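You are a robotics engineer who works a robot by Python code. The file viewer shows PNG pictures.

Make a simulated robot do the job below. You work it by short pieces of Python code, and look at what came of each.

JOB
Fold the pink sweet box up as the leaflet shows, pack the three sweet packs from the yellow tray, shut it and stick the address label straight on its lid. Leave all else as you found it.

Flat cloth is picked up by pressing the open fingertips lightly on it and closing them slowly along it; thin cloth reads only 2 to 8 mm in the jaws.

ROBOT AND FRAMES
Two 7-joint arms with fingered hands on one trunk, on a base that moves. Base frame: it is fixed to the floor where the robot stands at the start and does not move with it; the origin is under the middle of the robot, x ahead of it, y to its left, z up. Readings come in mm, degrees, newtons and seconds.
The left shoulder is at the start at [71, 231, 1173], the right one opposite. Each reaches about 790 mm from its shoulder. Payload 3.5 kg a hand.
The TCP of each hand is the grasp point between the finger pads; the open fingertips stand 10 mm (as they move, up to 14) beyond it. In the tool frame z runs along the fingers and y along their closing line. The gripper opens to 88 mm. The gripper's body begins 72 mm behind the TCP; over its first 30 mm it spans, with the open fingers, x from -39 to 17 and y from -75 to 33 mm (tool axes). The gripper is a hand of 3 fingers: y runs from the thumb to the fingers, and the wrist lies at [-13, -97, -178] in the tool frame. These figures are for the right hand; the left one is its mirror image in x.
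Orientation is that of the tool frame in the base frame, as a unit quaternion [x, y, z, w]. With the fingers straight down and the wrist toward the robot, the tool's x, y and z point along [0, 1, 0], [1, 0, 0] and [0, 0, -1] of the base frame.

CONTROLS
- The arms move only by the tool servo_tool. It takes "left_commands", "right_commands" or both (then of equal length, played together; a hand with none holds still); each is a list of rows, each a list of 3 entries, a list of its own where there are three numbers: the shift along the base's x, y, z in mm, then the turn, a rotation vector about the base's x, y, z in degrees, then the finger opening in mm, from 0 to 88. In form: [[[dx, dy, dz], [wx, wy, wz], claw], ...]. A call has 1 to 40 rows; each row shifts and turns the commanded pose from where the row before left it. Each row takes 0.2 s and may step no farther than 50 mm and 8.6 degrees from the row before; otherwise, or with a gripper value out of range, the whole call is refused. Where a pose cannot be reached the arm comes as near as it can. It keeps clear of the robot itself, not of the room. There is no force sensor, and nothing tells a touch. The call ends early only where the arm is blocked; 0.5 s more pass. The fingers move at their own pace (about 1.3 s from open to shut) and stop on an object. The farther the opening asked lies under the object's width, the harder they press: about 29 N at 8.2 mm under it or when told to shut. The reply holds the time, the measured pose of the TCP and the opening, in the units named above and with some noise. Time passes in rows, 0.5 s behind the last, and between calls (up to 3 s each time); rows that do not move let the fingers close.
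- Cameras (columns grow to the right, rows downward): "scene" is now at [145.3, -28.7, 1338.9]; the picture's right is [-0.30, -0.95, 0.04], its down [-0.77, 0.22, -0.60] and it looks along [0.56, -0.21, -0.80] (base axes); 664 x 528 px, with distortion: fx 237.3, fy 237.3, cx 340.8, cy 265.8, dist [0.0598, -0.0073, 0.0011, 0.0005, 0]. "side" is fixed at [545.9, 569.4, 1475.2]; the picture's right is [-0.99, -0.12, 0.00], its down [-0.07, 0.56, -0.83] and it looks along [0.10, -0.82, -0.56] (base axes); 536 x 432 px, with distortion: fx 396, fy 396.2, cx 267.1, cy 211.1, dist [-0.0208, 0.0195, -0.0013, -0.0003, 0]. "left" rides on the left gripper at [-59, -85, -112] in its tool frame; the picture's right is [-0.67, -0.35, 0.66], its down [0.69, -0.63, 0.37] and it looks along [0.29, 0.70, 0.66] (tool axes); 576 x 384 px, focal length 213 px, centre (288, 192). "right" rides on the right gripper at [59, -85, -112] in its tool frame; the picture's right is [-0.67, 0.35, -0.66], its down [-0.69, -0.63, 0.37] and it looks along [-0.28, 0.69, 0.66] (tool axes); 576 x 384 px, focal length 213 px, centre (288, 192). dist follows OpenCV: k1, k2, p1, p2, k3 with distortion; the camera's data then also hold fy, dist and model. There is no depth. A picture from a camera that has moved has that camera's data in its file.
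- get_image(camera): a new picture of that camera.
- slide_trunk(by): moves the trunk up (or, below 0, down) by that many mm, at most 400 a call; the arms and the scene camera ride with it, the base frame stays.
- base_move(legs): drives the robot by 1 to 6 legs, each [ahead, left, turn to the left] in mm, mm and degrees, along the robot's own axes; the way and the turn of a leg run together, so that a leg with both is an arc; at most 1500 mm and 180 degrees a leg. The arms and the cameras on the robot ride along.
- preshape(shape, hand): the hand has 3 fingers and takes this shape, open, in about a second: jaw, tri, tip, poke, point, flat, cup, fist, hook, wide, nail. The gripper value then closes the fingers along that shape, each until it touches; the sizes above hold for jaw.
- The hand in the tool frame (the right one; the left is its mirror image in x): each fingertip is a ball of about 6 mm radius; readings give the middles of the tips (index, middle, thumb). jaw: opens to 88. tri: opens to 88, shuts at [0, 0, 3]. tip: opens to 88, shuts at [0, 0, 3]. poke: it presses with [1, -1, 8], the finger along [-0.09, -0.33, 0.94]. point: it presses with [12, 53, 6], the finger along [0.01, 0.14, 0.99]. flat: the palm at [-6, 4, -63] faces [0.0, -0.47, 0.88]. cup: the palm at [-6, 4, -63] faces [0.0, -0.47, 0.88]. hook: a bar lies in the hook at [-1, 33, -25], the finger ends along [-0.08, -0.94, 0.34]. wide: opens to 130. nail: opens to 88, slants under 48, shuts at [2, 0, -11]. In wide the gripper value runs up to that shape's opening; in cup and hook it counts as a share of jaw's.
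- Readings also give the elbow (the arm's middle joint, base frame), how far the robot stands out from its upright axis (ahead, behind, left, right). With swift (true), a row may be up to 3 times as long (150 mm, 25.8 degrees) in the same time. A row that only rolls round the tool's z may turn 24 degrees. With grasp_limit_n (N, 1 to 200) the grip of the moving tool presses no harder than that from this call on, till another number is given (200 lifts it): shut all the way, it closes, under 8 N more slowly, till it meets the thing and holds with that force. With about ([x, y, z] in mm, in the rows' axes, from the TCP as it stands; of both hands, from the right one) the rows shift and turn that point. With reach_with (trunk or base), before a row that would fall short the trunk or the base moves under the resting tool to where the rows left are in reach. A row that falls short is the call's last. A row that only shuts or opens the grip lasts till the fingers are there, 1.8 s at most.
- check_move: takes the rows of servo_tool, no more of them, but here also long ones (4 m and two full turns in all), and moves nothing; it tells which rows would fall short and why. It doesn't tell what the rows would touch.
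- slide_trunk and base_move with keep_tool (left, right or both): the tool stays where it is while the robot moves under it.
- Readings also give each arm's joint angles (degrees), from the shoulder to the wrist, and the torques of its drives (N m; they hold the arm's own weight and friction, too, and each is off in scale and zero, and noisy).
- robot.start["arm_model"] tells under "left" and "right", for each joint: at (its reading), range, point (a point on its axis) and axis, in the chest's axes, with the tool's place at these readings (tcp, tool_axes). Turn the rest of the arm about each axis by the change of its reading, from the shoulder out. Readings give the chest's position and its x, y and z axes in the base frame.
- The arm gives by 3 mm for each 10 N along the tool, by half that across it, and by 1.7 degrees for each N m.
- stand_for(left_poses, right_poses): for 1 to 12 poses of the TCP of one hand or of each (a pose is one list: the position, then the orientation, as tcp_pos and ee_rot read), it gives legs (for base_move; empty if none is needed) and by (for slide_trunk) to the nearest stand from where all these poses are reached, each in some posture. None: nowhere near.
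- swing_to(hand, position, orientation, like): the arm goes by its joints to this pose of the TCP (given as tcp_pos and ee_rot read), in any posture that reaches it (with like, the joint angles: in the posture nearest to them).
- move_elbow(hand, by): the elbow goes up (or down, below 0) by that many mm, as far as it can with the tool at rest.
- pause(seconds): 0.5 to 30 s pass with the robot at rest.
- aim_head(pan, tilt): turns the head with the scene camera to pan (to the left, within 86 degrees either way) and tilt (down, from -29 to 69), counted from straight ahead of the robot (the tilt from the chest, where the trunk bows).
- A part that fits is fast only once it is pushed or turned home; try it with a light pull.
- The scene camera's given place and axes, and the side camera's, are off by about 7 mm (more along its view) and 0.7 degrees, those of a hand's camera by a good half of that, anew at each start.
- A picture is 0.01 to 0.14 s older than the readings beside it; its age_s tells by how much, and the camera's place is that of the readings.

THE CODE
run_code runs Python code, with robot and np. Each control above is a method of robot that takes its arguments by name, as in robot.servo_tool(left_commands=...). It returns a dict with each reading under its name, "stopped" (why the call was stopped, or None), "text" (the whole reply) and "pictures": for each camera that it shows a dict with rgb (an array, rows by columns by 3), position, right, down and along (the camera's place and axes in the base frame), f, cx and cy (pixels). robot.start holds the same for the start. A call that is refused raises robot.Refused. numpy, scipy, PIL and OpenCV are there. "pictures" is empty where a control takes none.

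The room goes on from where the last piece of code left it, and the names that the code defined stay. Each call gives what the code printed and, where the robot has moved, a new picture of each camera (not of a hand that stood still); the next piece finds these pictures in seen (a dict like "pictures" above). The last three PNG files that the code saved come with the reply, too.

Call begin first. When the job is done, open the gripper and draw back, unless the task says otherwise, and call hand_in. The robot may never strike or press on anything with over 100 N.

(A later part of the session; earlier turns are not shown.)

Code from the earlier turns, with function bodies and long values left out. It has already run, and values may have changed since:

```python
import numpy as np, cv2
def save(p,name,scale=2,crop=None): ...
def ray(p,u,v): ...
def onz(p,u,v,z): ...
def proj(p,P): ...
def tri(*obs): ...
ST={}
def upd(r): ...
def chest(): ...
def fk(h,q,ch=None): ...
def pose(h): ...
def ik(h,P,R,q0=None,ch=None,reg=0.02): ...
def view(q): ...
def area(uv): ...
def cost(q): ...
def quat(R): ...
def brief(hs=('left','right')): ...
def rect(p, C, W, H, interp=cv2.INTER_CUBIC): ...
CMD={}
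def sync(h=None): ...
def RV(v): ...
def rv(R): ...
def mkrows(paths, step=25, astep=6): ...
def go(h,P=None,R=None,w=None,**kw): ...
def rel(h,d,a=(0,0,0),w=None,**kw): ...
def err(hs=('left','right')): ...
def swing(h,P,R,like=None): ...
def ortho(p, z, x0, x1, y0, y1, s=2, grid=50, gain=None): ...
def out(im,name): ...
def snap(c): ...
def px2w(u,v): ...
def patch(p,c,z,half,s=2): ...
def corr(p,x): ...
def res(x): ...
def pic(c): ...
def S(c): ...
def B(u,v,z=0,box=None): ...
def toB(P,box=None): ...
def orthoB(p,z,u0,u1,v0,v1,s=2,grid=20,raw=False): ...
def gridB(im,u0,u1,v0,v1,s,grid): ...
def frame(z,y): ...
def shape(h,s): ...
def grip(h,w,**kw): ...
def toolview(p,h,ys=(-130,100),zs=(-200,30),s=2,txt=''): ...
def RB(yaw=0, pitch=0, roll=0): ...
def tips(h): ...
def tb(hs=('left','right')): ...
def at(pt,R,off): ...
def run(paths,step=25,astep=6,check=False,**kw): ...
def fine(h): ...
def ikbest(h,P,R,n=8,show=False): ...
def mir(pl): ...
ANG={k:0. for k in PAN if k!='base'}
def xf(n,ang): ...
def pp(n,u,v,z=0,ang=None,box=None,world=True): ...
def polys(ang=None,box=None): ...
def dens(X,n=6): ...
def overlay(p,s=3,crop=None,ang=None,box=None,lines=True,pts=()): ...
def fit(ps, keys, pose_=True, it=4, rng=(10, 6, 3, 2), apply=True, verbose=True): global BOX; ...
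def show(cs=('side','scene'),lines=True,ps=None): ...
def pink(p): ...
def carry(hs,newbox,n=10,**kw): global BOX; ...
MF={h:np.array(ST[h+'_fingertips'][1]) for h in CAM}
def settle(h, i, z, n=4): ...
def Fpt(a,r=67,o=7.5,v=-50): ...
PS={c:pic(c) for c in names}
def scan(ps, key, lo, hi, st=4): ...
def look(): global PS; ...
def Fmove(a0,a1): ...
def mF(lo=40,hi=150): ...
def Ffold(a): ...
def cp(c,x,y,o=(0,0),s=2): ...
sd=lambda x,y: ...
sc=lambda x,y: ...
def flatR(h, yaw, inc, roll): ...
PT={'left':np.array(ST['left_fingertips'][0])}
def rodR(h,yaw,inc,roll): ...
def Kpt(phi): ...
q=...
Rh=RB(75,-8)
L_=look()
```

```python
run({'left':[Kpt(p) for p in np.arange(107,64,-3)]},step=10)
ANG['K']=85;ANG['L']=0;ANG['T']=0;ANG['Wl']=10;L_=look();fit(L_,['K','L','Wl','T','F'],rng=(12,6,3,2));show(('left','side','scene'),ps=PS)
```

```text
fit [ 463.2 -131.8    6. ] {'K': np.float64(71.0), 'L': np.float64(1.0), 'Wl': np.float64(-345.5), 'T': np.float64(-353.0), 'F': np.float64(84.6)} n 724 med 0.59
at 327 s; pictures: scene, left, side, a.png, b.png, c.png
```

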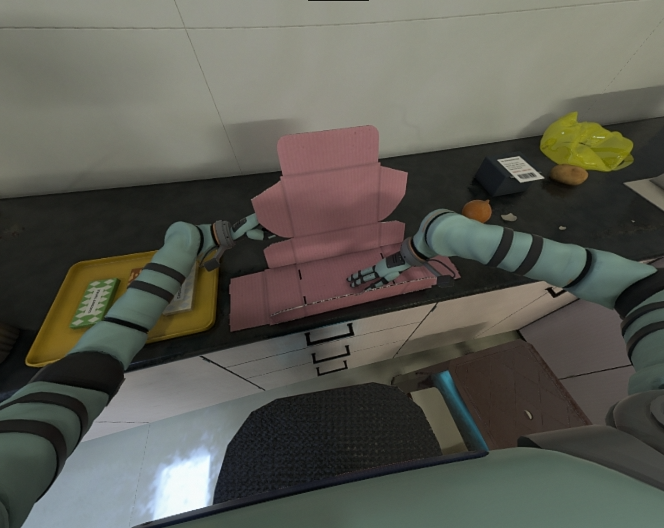

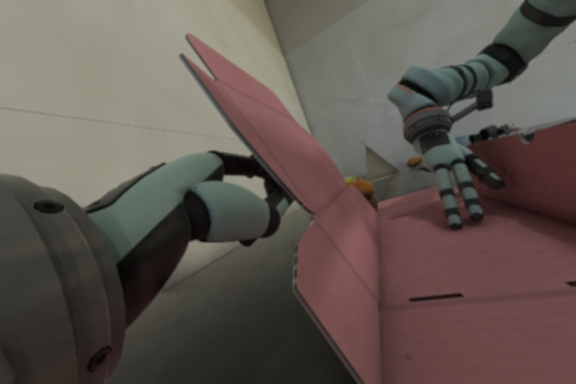

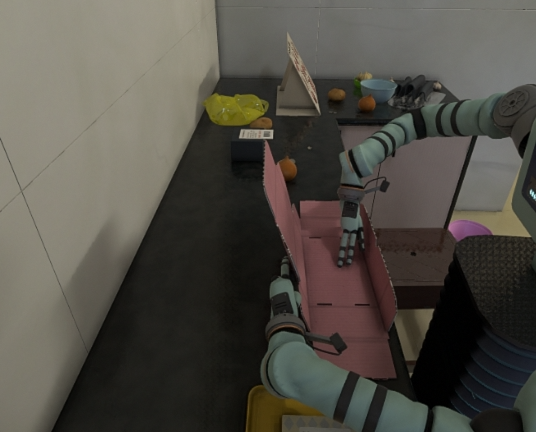

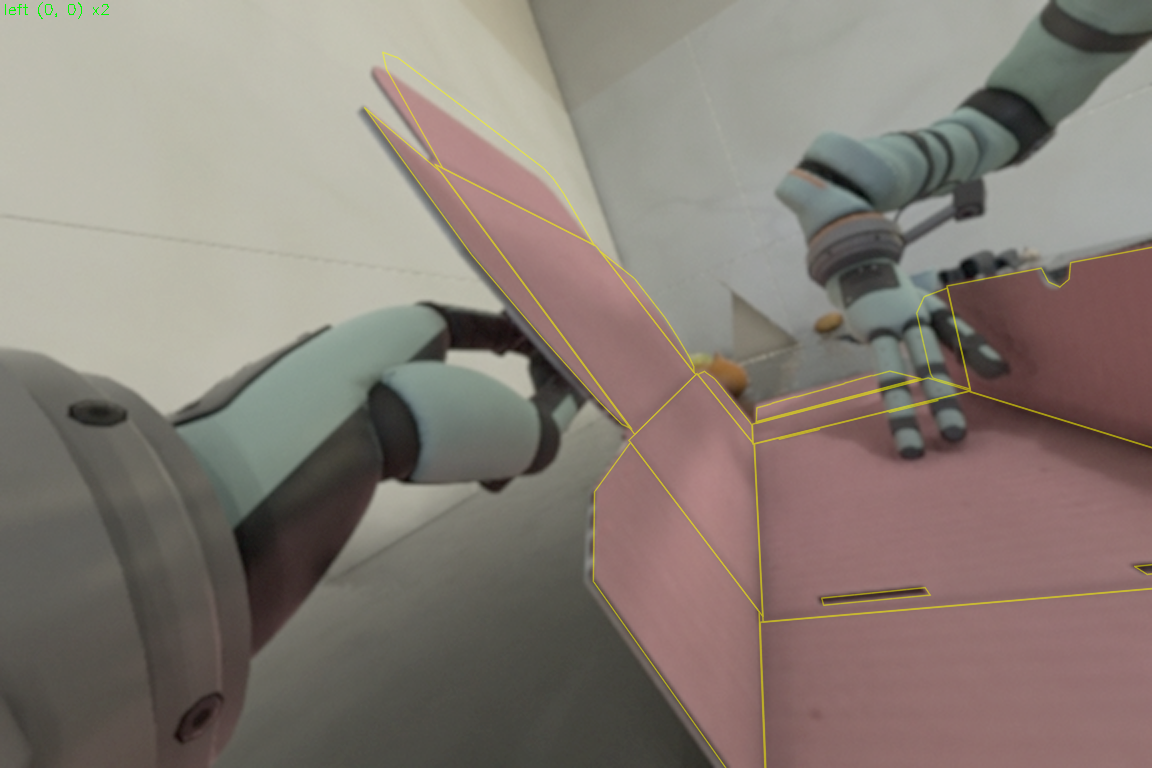

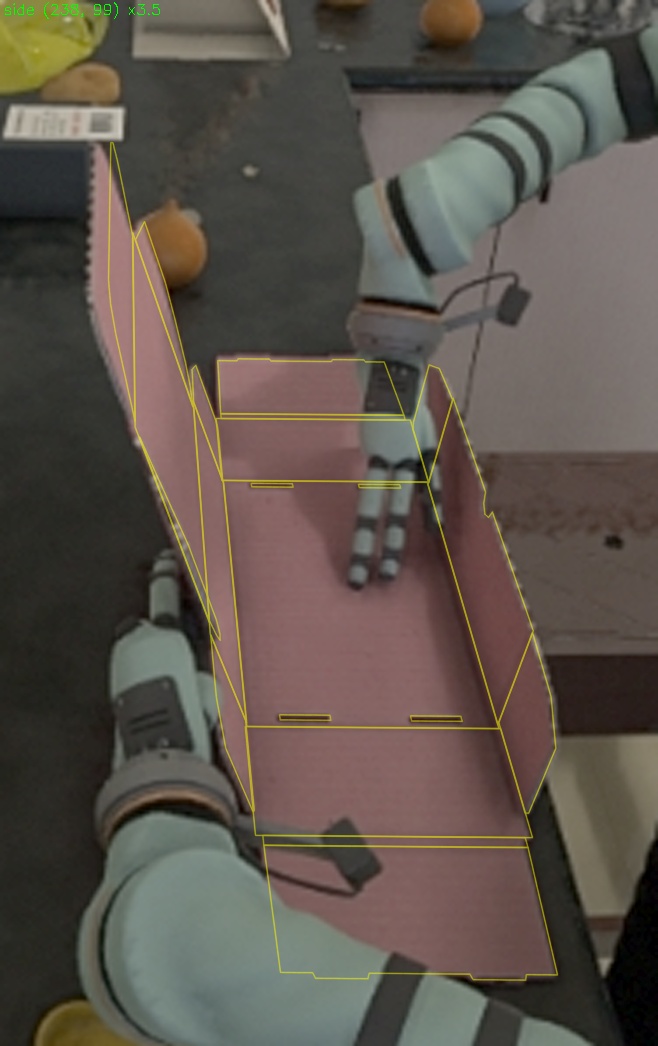

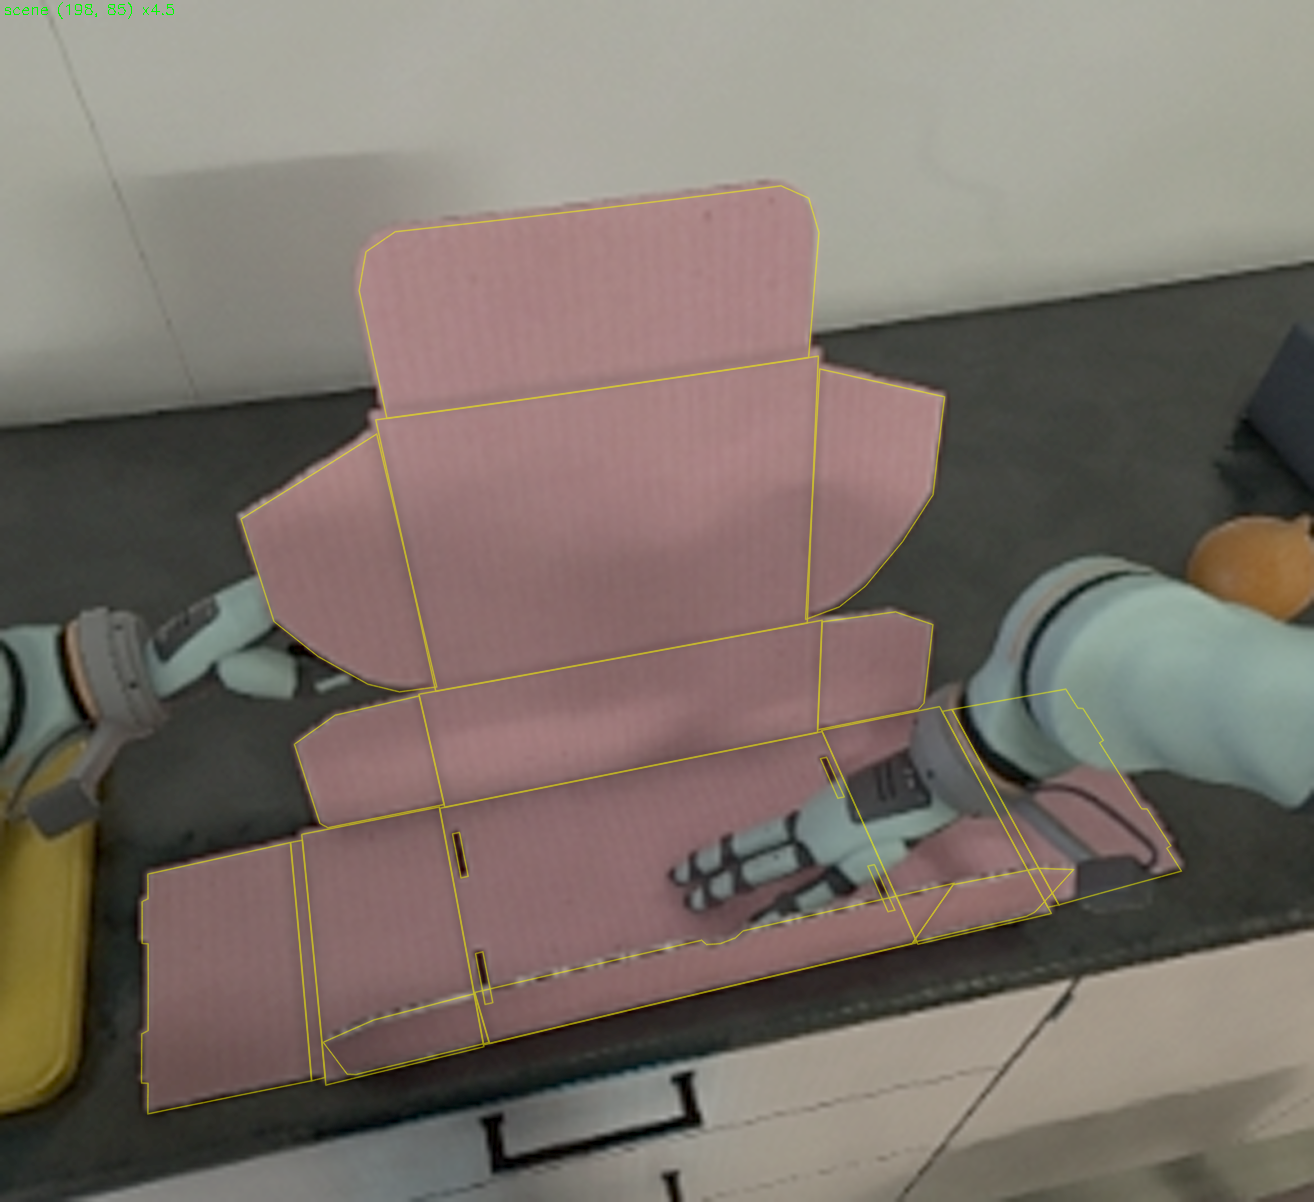

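```python
def fitw(*a,**k):
    fit(*a,**k)
    for n in ANG: ANG[n]=float((ANG[n]+90)%360-90)
ANG['T']=0;ANG['Wl']=14
run({'left':[Kpt(p) for p in np.arange(62,46,-3)]},step=10)
L_=look();scan(L_,'K',45,80,2);fitw(L_,['K','L','Wl','T','F'],rng=(6,3,2));show(('left',),ps=PS)
```

```text
fit [ 463.5 -131.2    5.9] {'K': np.float64(69.9), 'L': np.float64(1.9), 'Wl': np.float64(12.7), 'T': np.float64(-2.0), 'F': np.float64(83.9)} n 852 med 0.57
at 329 s; pictures: scene, left, side, a.png
```

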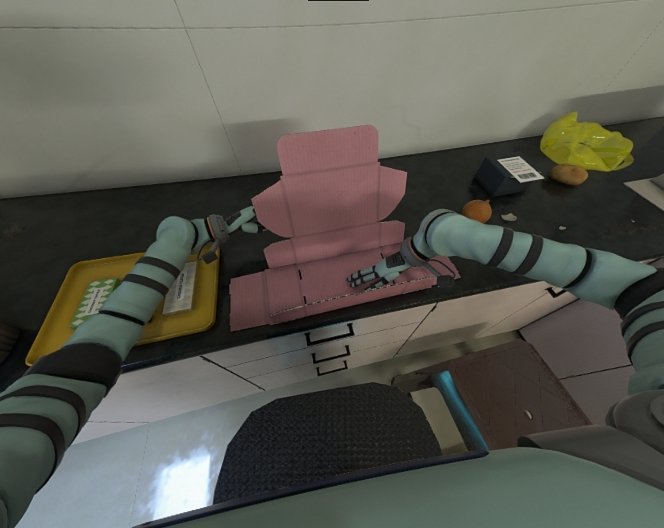

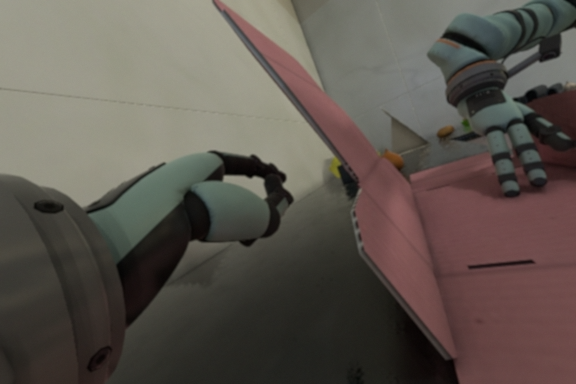

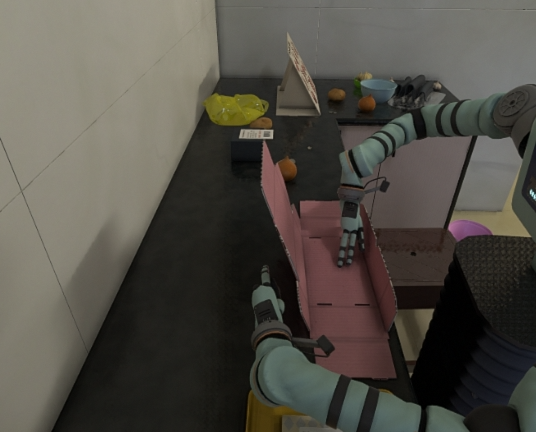

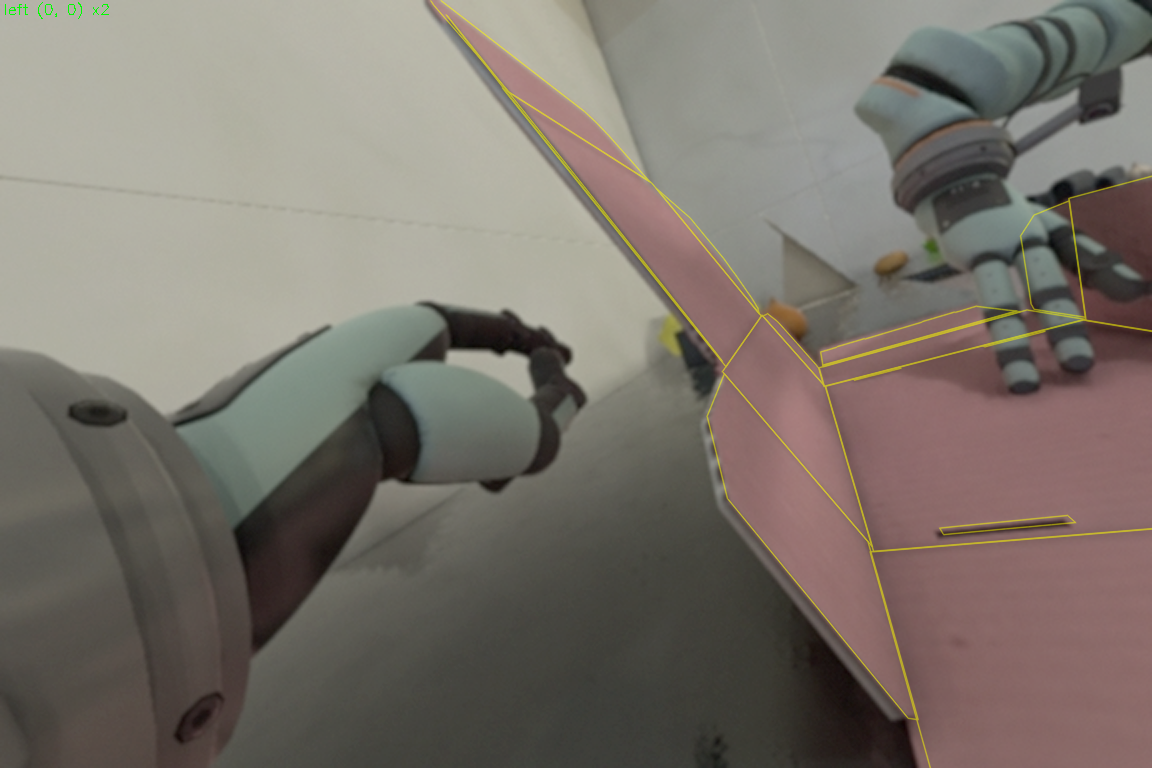

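```python
def Kpt(phi):
    r=np.interp(phi,[5,30,60,100,130],[161,150,125,108,100]);v=np.interp(phi,[5,30,60,130],[145,125,95,80])
    inc=np.interp(phi,[5,30,60,90,130],[32,20,10,20,38]);yaw=np.interp(phi,[5,30,60,90,130],[-75,-78,-90,-105,-112])
    a=np.radians(phi);return at(B(74+r*np.cos(a),v,r*np.sin(a)),rodR('left',yaw,inc,20),PT['left'])
q=np.array(ST['left_joint angles'])
for phi in (80,100,125):
    q,e=ik('left',*Kpt(phi),q0=q);print(phi,q.round(0),round(e,1),fk('left',q)[2][3].round(0))
rel('right',[0,0,14],step=5);go('right',*at(B(-14,-40,10),Rh,MF['right']));go('right',*at(B(-14,-40,-5),Rh,MF['right']),step=5)
def Kfold(a):
    run({'left':[Kpt(p) for p in np.linspace(60,a,22)]},step=10);tb()
    ANG['K']=a+3;L_=look();fitw(L_,['K','L','T'],rng=(12,6,3,2));out(overlay(PS['left'],2),'a.png');out(overlay(PS['side'],3.5),'b.png')
    run({'left':[Kpt(p) for p in np.linspace(a,62,22)]},step=10)
    ANG['L']=2;ANG['T']=-1;L_=look();scan(L_,'K',60,110,2);fitw(L_,['K','L','Wl','T','F'],rng=(6,3,2));out(overlay(PS['left'],2),'c.png')
Kfold(122)
```

```text
80 [ 44.  30. -27.  69. 146. -80. -42.] 0.0 [298. 299. 984.]
100 [ 45.  34. -32.  77. 143. -82. -37.] 0.0 [299. 313. 994.]
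125 [ 45.  38. -38.  87. 134. -80. -29.] 0.0 [ 299.  328. 1004.]
left tipsB [[19.1, 82.0, 90.7], [53.5, 152.7, 97.8], [21.9, 117.1, 97.6]] dev [-1.3  0.6  1.8] [-0.5  0.4  0.1] w 80.6 q [ 44.  36. -34.  87. 134. -82. -28.] elb [293. 322. 995.]
right tipsB [[-33.0, -40.3, 8.1], [-12.7, -36.4, 3.2], [-64.7, -64.7, 28.6]] dev [1.5 2.3 2.9] [ 2.4 -0.6 -0.1] w 0.0 q [ 37.  65. -46. 114. 102. -68. -17.] elb [ 228. -539. 1072.]
fit [ 465.1 -131.     6.1] {'K': np.float64(125.8), 'L': np.float64(-0.5), 'T': np.float64(0.3)} n 912 med 0.38
fit [ 465.6 -131.1    6.2] {'K': np.float64(87.3), 'L': np.float64(-0.3), 'Wl': np.float64(13.2), 'T': np.float64(1.6), 'F': np.float64(83.1)} n 885 med 0.6
at 342 s; pictures: scene, right, left, side, a.png, b.png, c.png
```

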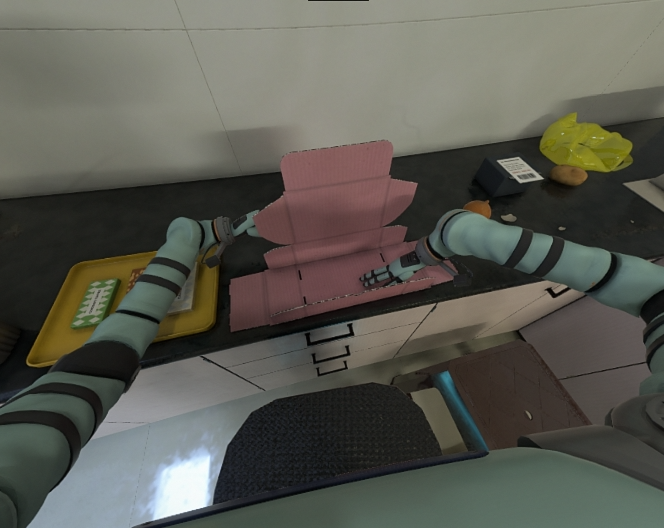

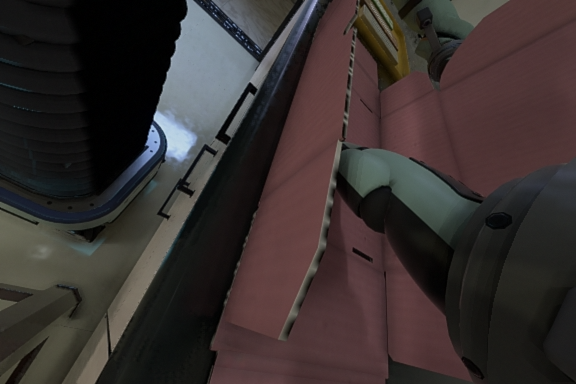

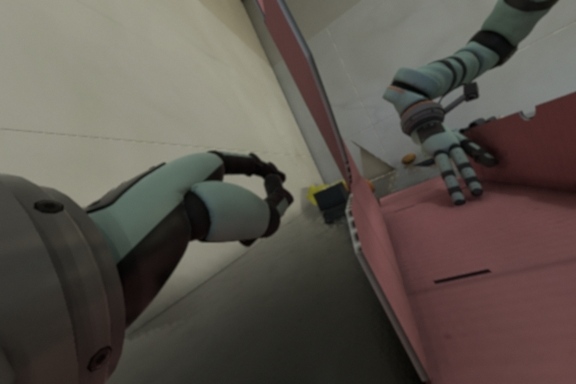

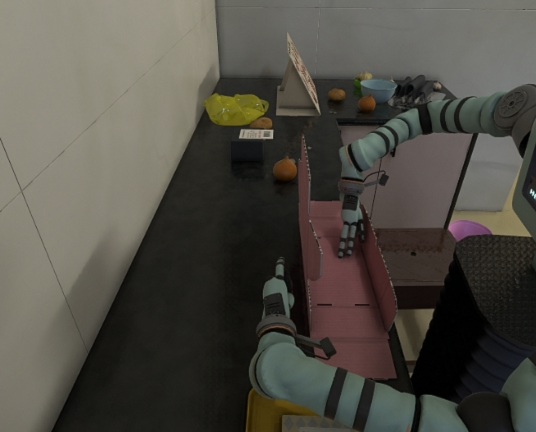

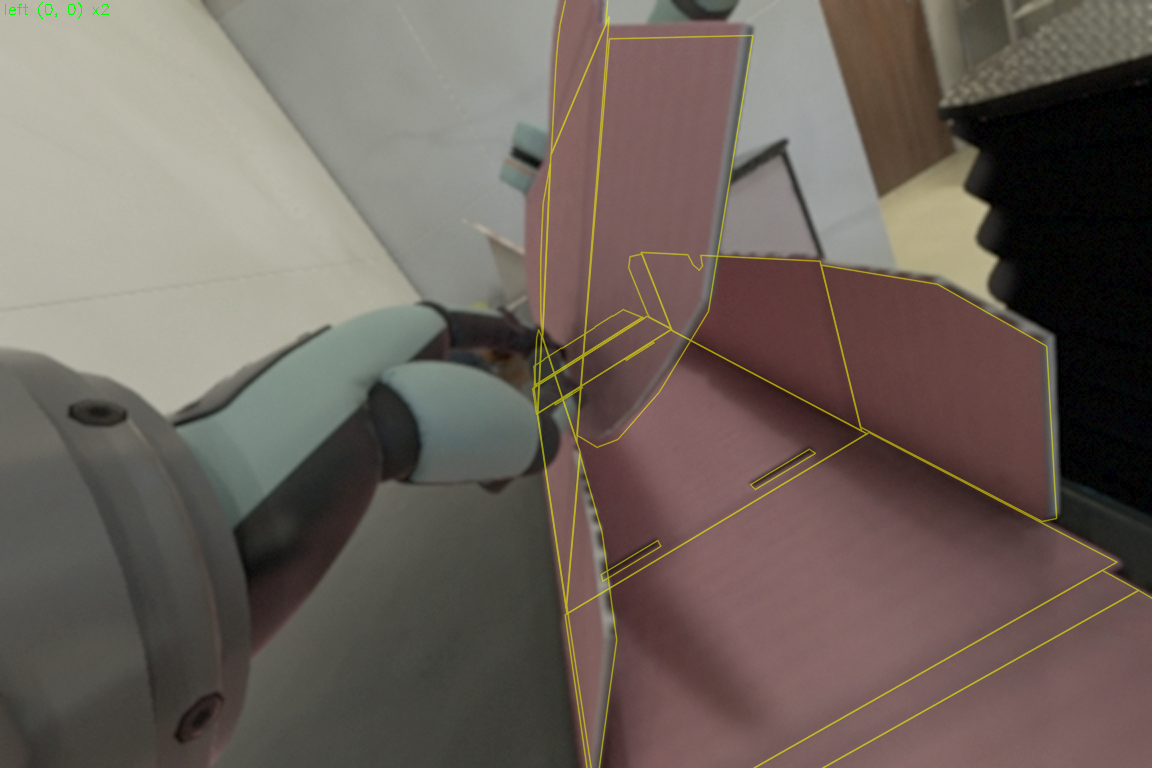

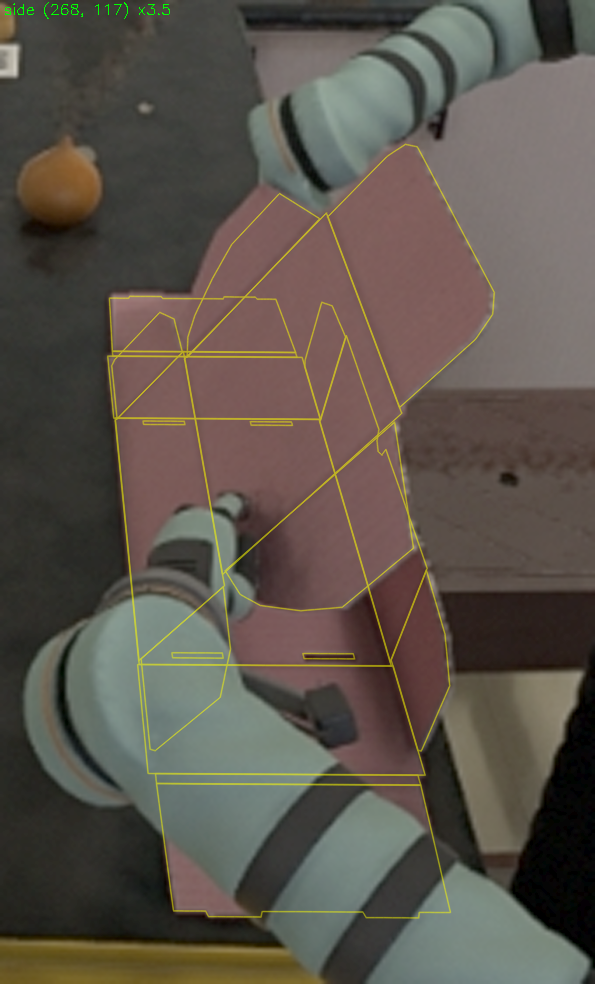

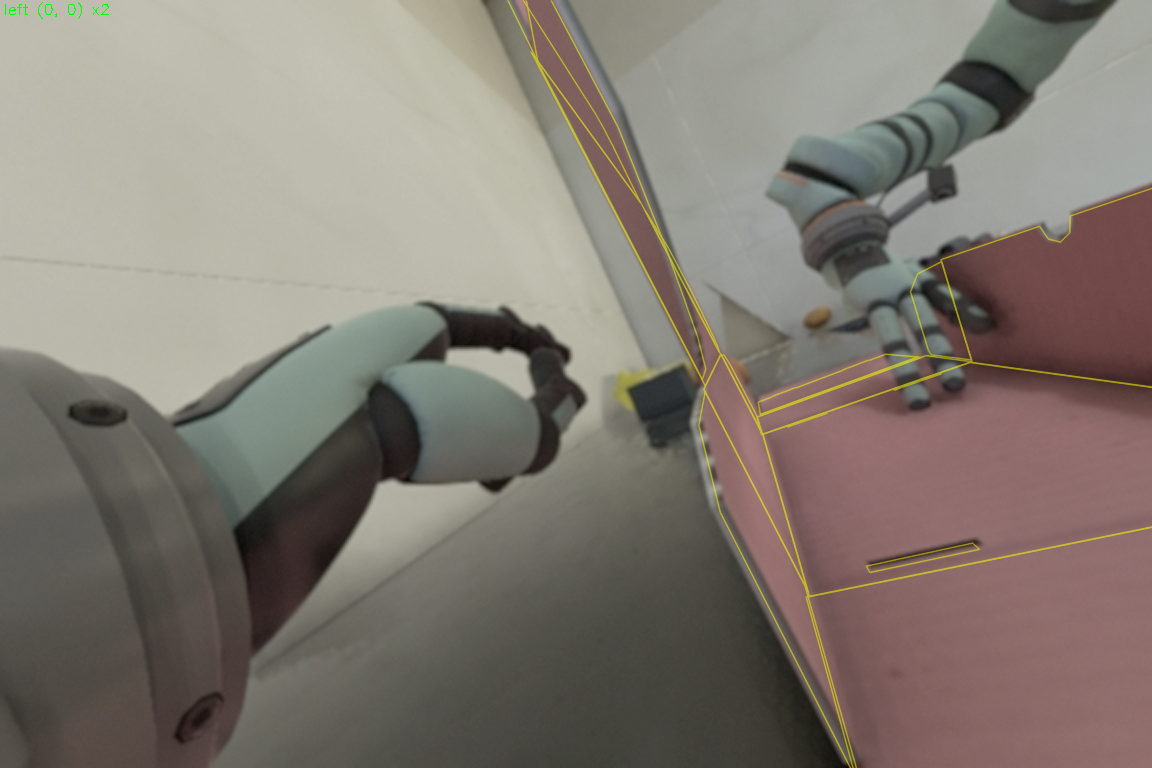

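```python
run({'left':[at(B(135,200,140),rodR('left',-85,25,20),PT['left']),at(B(60,260,170),rodR('left',-75,35,20),PT['left'])]})
run({'right':[(CMD['right'][0]+[0,0,20],None),(CMD['right'][0]+[10,0,110],None)]})
r=upd(robot.base_move(legs=[[-65,0,0]]));sync();print(ST['robot x, y, heading'])
shape('right','jaw');grip('right',70)
def hold(h,u,v,yaw,w=70,z=5.5,top=110):
    run({h:[(B(u,v,top),RB(yaw),w),(B(u,v,30),None)]});fine(h);go(h,B(u,v,z),step=8)
L_=look();fitw(L_,['K','L','Wl','Wr','T','F'],rng=(8,4,2))
hold('right',12,-25,70);tb()
L_=look();fitw(L_,['K','F'],rng=(4,2));show(('left','side','scene'),ps=PS)
```

```text
[-27.3, -54.5, -0.2]
fit [ 463.4 -130.5    5.9] {'K': np.float64(81.2), 'L': np.float64(5.9), 'Wl': np.float64(20.0), 'Wr': np.float64(4.7), 'T': np.float64(6.0), 'F': np.float64(84.1)} n 1199 med 0.63
left tipsB [[-6.5, 267.9, 168.1], [-17.4, 344.7, 178.8], [-22.5, 297.3, 177.7]] dev [ 0.5 -0.8 -0.3] [-0.1  0.1 -0. ] w 80.6 q [ 17.  68.  -9. 113. 130. -57. -15.] elb [  95.  460. 1066.]
right tipsB [[23.2, 15.4, 5.9], [37.0, 10.5, 6.5], [-0.4, -64.1, 7.1]] dev [ 1.9 -0.1  3.5] [ 0.4 -0.2 -0.2] w 67.5 q [ 54.  44. -50.  90. 102. -69. -15.] elb [ 255. -448. 1048.]
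fit [ 464.  -130.3    6. ] {'K': np.float64(81.3), 'F': np.float64(83.6)} n 1011 med 0.64
at 355 s; pictures: scene, right, left, side, a.png, b.png, c.png
```

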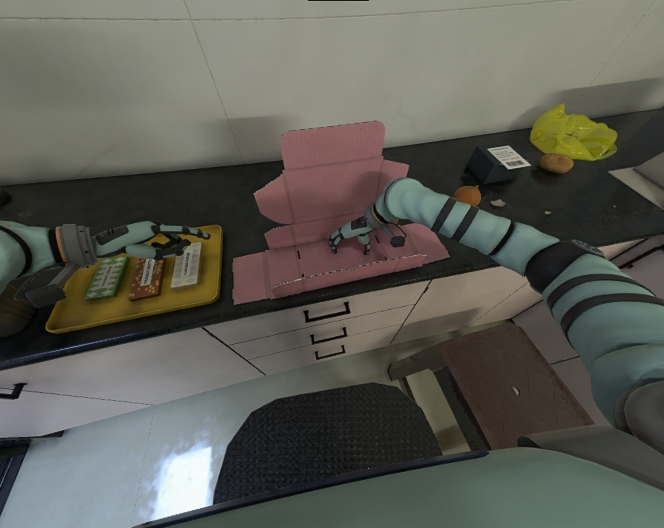

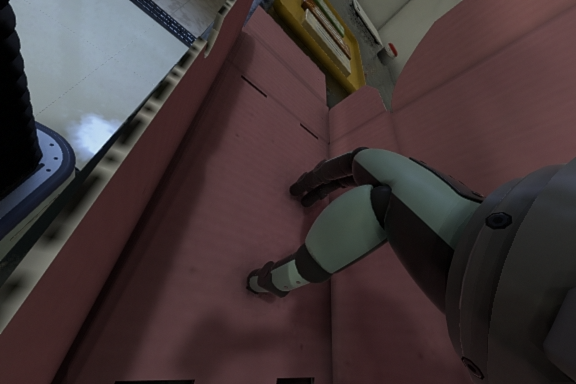

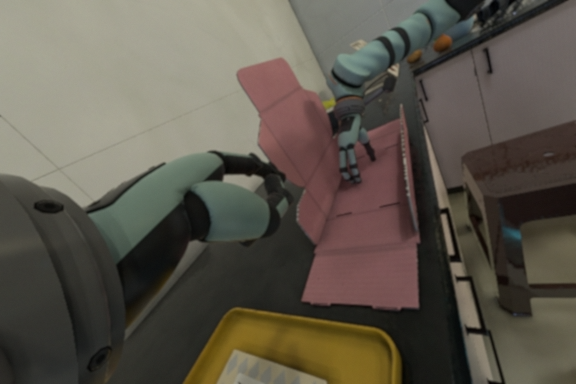

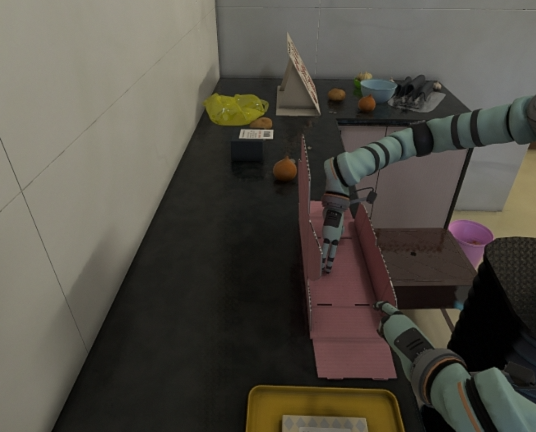

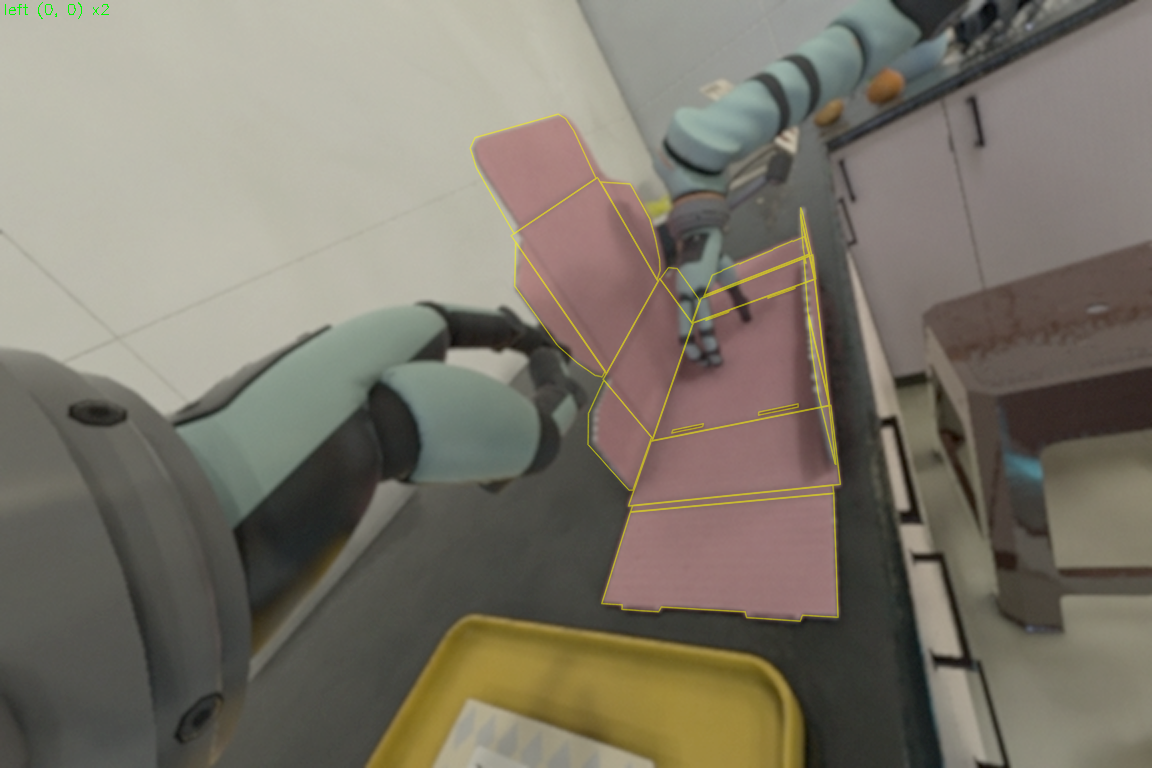

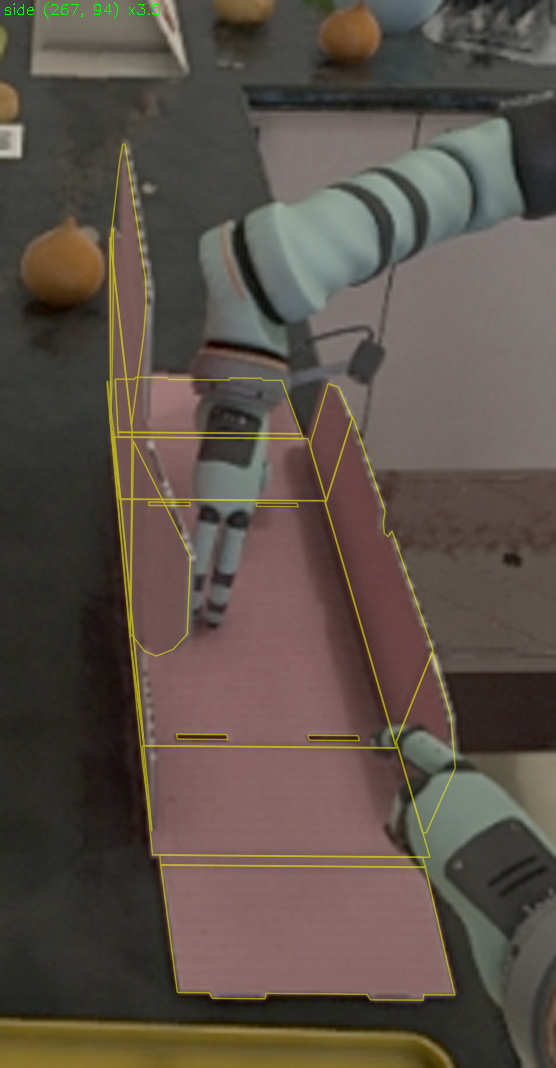

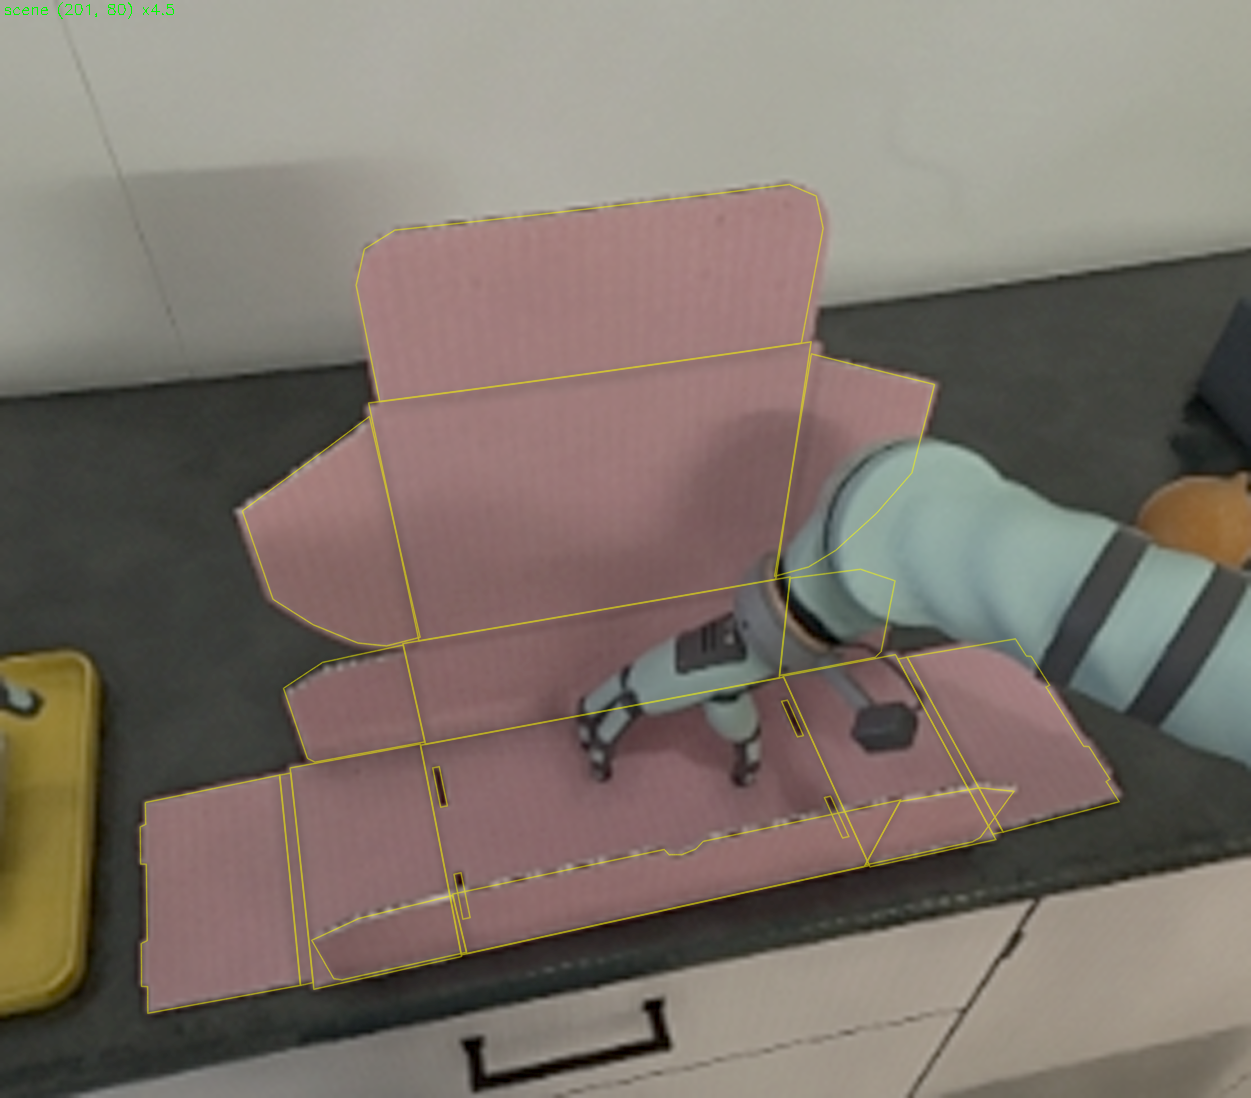

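```python
ANG.update(K=86,L=1,T=0,Wl=14,Wr=0)
Rr=rodR('left',-50,45,20)
def Ff(a):
    run({'left':[at(B(-110,110,130),Rr,PT['left']),at(Fpt(65,62,v=70),Rr,PT['left'])]});fine('left')
    run({'left':[at(Fpt(x,62,v=70),Rr,PT['left']) for x in np.linspace(72,a,10)]},step=8);tb(('left',))
    ANG['F']=a;L_=look();fitw(L_,['F'],pose_=False,rng=(8,4,2));out(overlay(PS['side'],3.5),'a.png')
    run({'left':[at(Fpt(x,62,v=70),Rr,PT['left']) for x in np.linspace(a,60,10)]+[at(B(-110,130,130),Rr,PT['left'])]},step=8)
    ANG['F']=87;L_=look();fitw(L_,['F'],rng=(8,4,2));out(overlay(PS['side'],3.5),'b.png');out(overlay(PS['left'],2),'c.png')
Ff(116)
```

```text
STOPPED None ['left hand out of reach, approached as far as the arm can', "left joints allow a turn about the tool's z of"]
Traceback (most recent call last):
  File "code51", line 10, in <module>
    Ff(116)
    ~~^^^^^
  File "code51", line 5, in Ff
    run({'left':[at(B(-110,110,130),Rr,PT['left']),at(Fpt(65,62,v=70),Rr,PT['left'])]});fine('left')
    ~~~^^^^^^^^^^^^^^^^^^^^^^^^^^^^^^^^^^^^^^^^^^^^^^^^^^^^^^^^^^^^^^^^^^^^^^^^^^^^^^^^
  File "code16", line 15, in run
    raise RuntimeError('move fell short')
RuntimeError: move fell short
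at 357 s; pictures: scene, left, side
```

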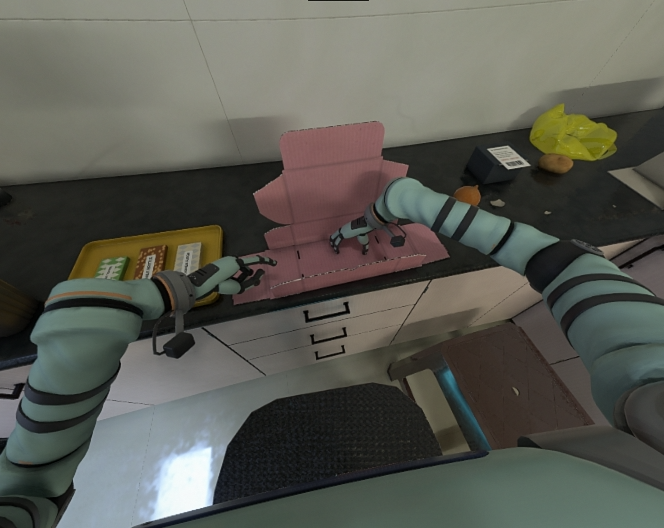

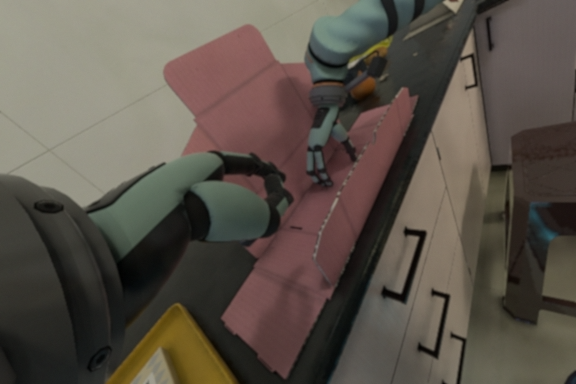

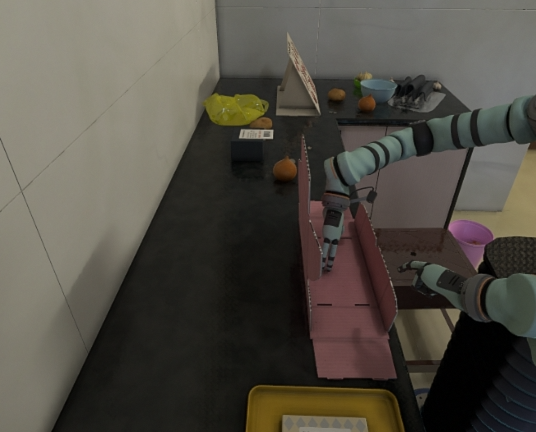

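```python
tb(('left',));print(ST['chest position'])
c,C=chest()
for dx in (0,-50,-90):
  for yaw,inc in ((-50,45),(-65,45),(-65,30)):
    for pt in ((-115,70,55),(-95,165,38)):
        q,e=ik('left',*at(B(*pt),rodR('left',yaw,inc,20),PT['left']),q0=[20,50,-20,120,100,-50,0],ch=(c+[dx,0,0],C));print(dx,yaw,inc,pt,q.round(0),round(e,1))
```

```text
left tipsB [[-77.9, 158.8, 142.2], [-109.4, 227.7, 161.8], [-100.9, 181.3, 155.6]] dev [0. 0. 0.] [0. 0. 0.] w 80.6 q [ 12.  32. -10. 144.  74. -89.  45.] elb [ 85. 342. 924.]
[-22.9, -51.5, 1179.3]
0 -50 45 (-115, 70, 55) [ -1.   8. -34. 137.  31. -87.  40.] 0.0
0 -50 45 (-95, 165, 38) [ -5.  25. -20. 139.  47. -75.  33.] 0.0
0 -65 45 (-115, 70, 55) [ 11.  23. -32. 134.  52. -80.  37.] 0.0
0 -65 45 (-95, 165, 38) [  4.  41. -22. 133.  67. -63.  22.] 0.0
0 -65 30 (-115, 70, 55) [ -1.  20. -28. 129.  54. -54.   9.] 0.0
0 -65 30 (-95, 165, 38) [ -4.  39. -20. 126.  76. -40.  -7.] 0.0
-50 -50 45 (-115, 70, 55) [  9.  10. -31. 130.  36. -85.  43.] 0.0
-50 -50 45 (-95, 165, 38) [  5.  27. -19. 131.  51. -74.  35.] 0.0
-50 -65 45 (-115, 70, 55) [ 19.  25. -31. 125.  57. -76.  35.] 0.0
-50 -65 45 (-95, 165, 38) [ 13.  42. -24. 124.  71. -61.  21.] 0.0
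-50 -65 30 (-115, 70, 55) [  8.  21. -27. 121.  58. -52.   9.] 0.0
-50 -65 30 (-95, 165, 38) [  6.  39. -22. 118.  80. -40.  -7.] 0.0
-90 -50 45 (-115, 70, 55) [ 16.  12. -29. 123.  40. -83.  44.] 0.0
-90 -50 45 (-95, 165, 38) [ 12.  28. -20. 124.  53. -71.  35.] 0.0
-90 -65 45 (-115, 70, 55) [ 25.  26. -31. 117.  60. -72.  33.] 0.0
-90 -65 45 (-95, 165, 38) [ 20.  42. -26. 116.  74. -59.  18.] 0.0
-90 -65 30 (-115, 70, 55) [ 15.  22. -27. 114.  61. -50.   8.] 0.0
-90 -65 30 (-95, 165, 38) [ 13.  39. -23. 110.  85. -40. -10.] 0.0
at 357 s; pictures: none, as the robot has not moved
```

```python
rel('right',[0,0,20],step=8)
r=upd(robot.base_move(legs=[[-45,0,0]],keep_tool='right'));sync();print(ST['robot x, y, heading'])
hold('right',12,-25,70,top=30)
Rr=rodR('left',-60,40,20)
def Ff(a):
    run({'left':[at(B(-125,120,100),Rr,PT['left']),at(Fpt(62,62,v=70),Rr,PT['left'])]});fine('left')
    run({'left':[at(Fpt(x,62,v=70),Rr,PT['left']) for x in np.linspace(72,a,10)]},step=8);tb(('left',))
    ANG['F']=a;L_=look();fitw(L_,['F'],pose_=False,rng=(8,4,2));out(overlay(PS['side'],3.5),'a.png')
    run({'left':[at(Fpt(x,62,v=70),Rr,PT['left']) for x in np.linspace(a,60,10)]+[at(B(-115,150,60),Rr,PT['left'])]},step=8)
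    ANG['F']=87;L_=look();fitw(L_,['F'],rng=(8,4,2));out(overlay(PS['side'],3.5),'b.png');out(overlay(PS['left'],2),'c.png')
Ff(116)
```

```text
[-69.3, -52.5, -0.2]
left tipsB [[-59.8, 68.8, 58.1], [-88.3, 138.6, 76.3], [-81.2, 91.8, 70.9]] dev [-2.4 -1.3  0.8] [ 0.4  0.  -0.3] w 80.6 q [ 18.  16. -22. 118.  55. -73.  25.] elb [ 65. 253. 896.]
fit [ 464.  -130.3    6. ] {'F': np.float64(110.1)} n 975 med 0.66
fit [ 465.2 -131.3    6.2] {'F': np.float64(84.6)} n 876 med 0.68
at 372 s; pictures: scene, left, side, a.png, b.png, c.png
```

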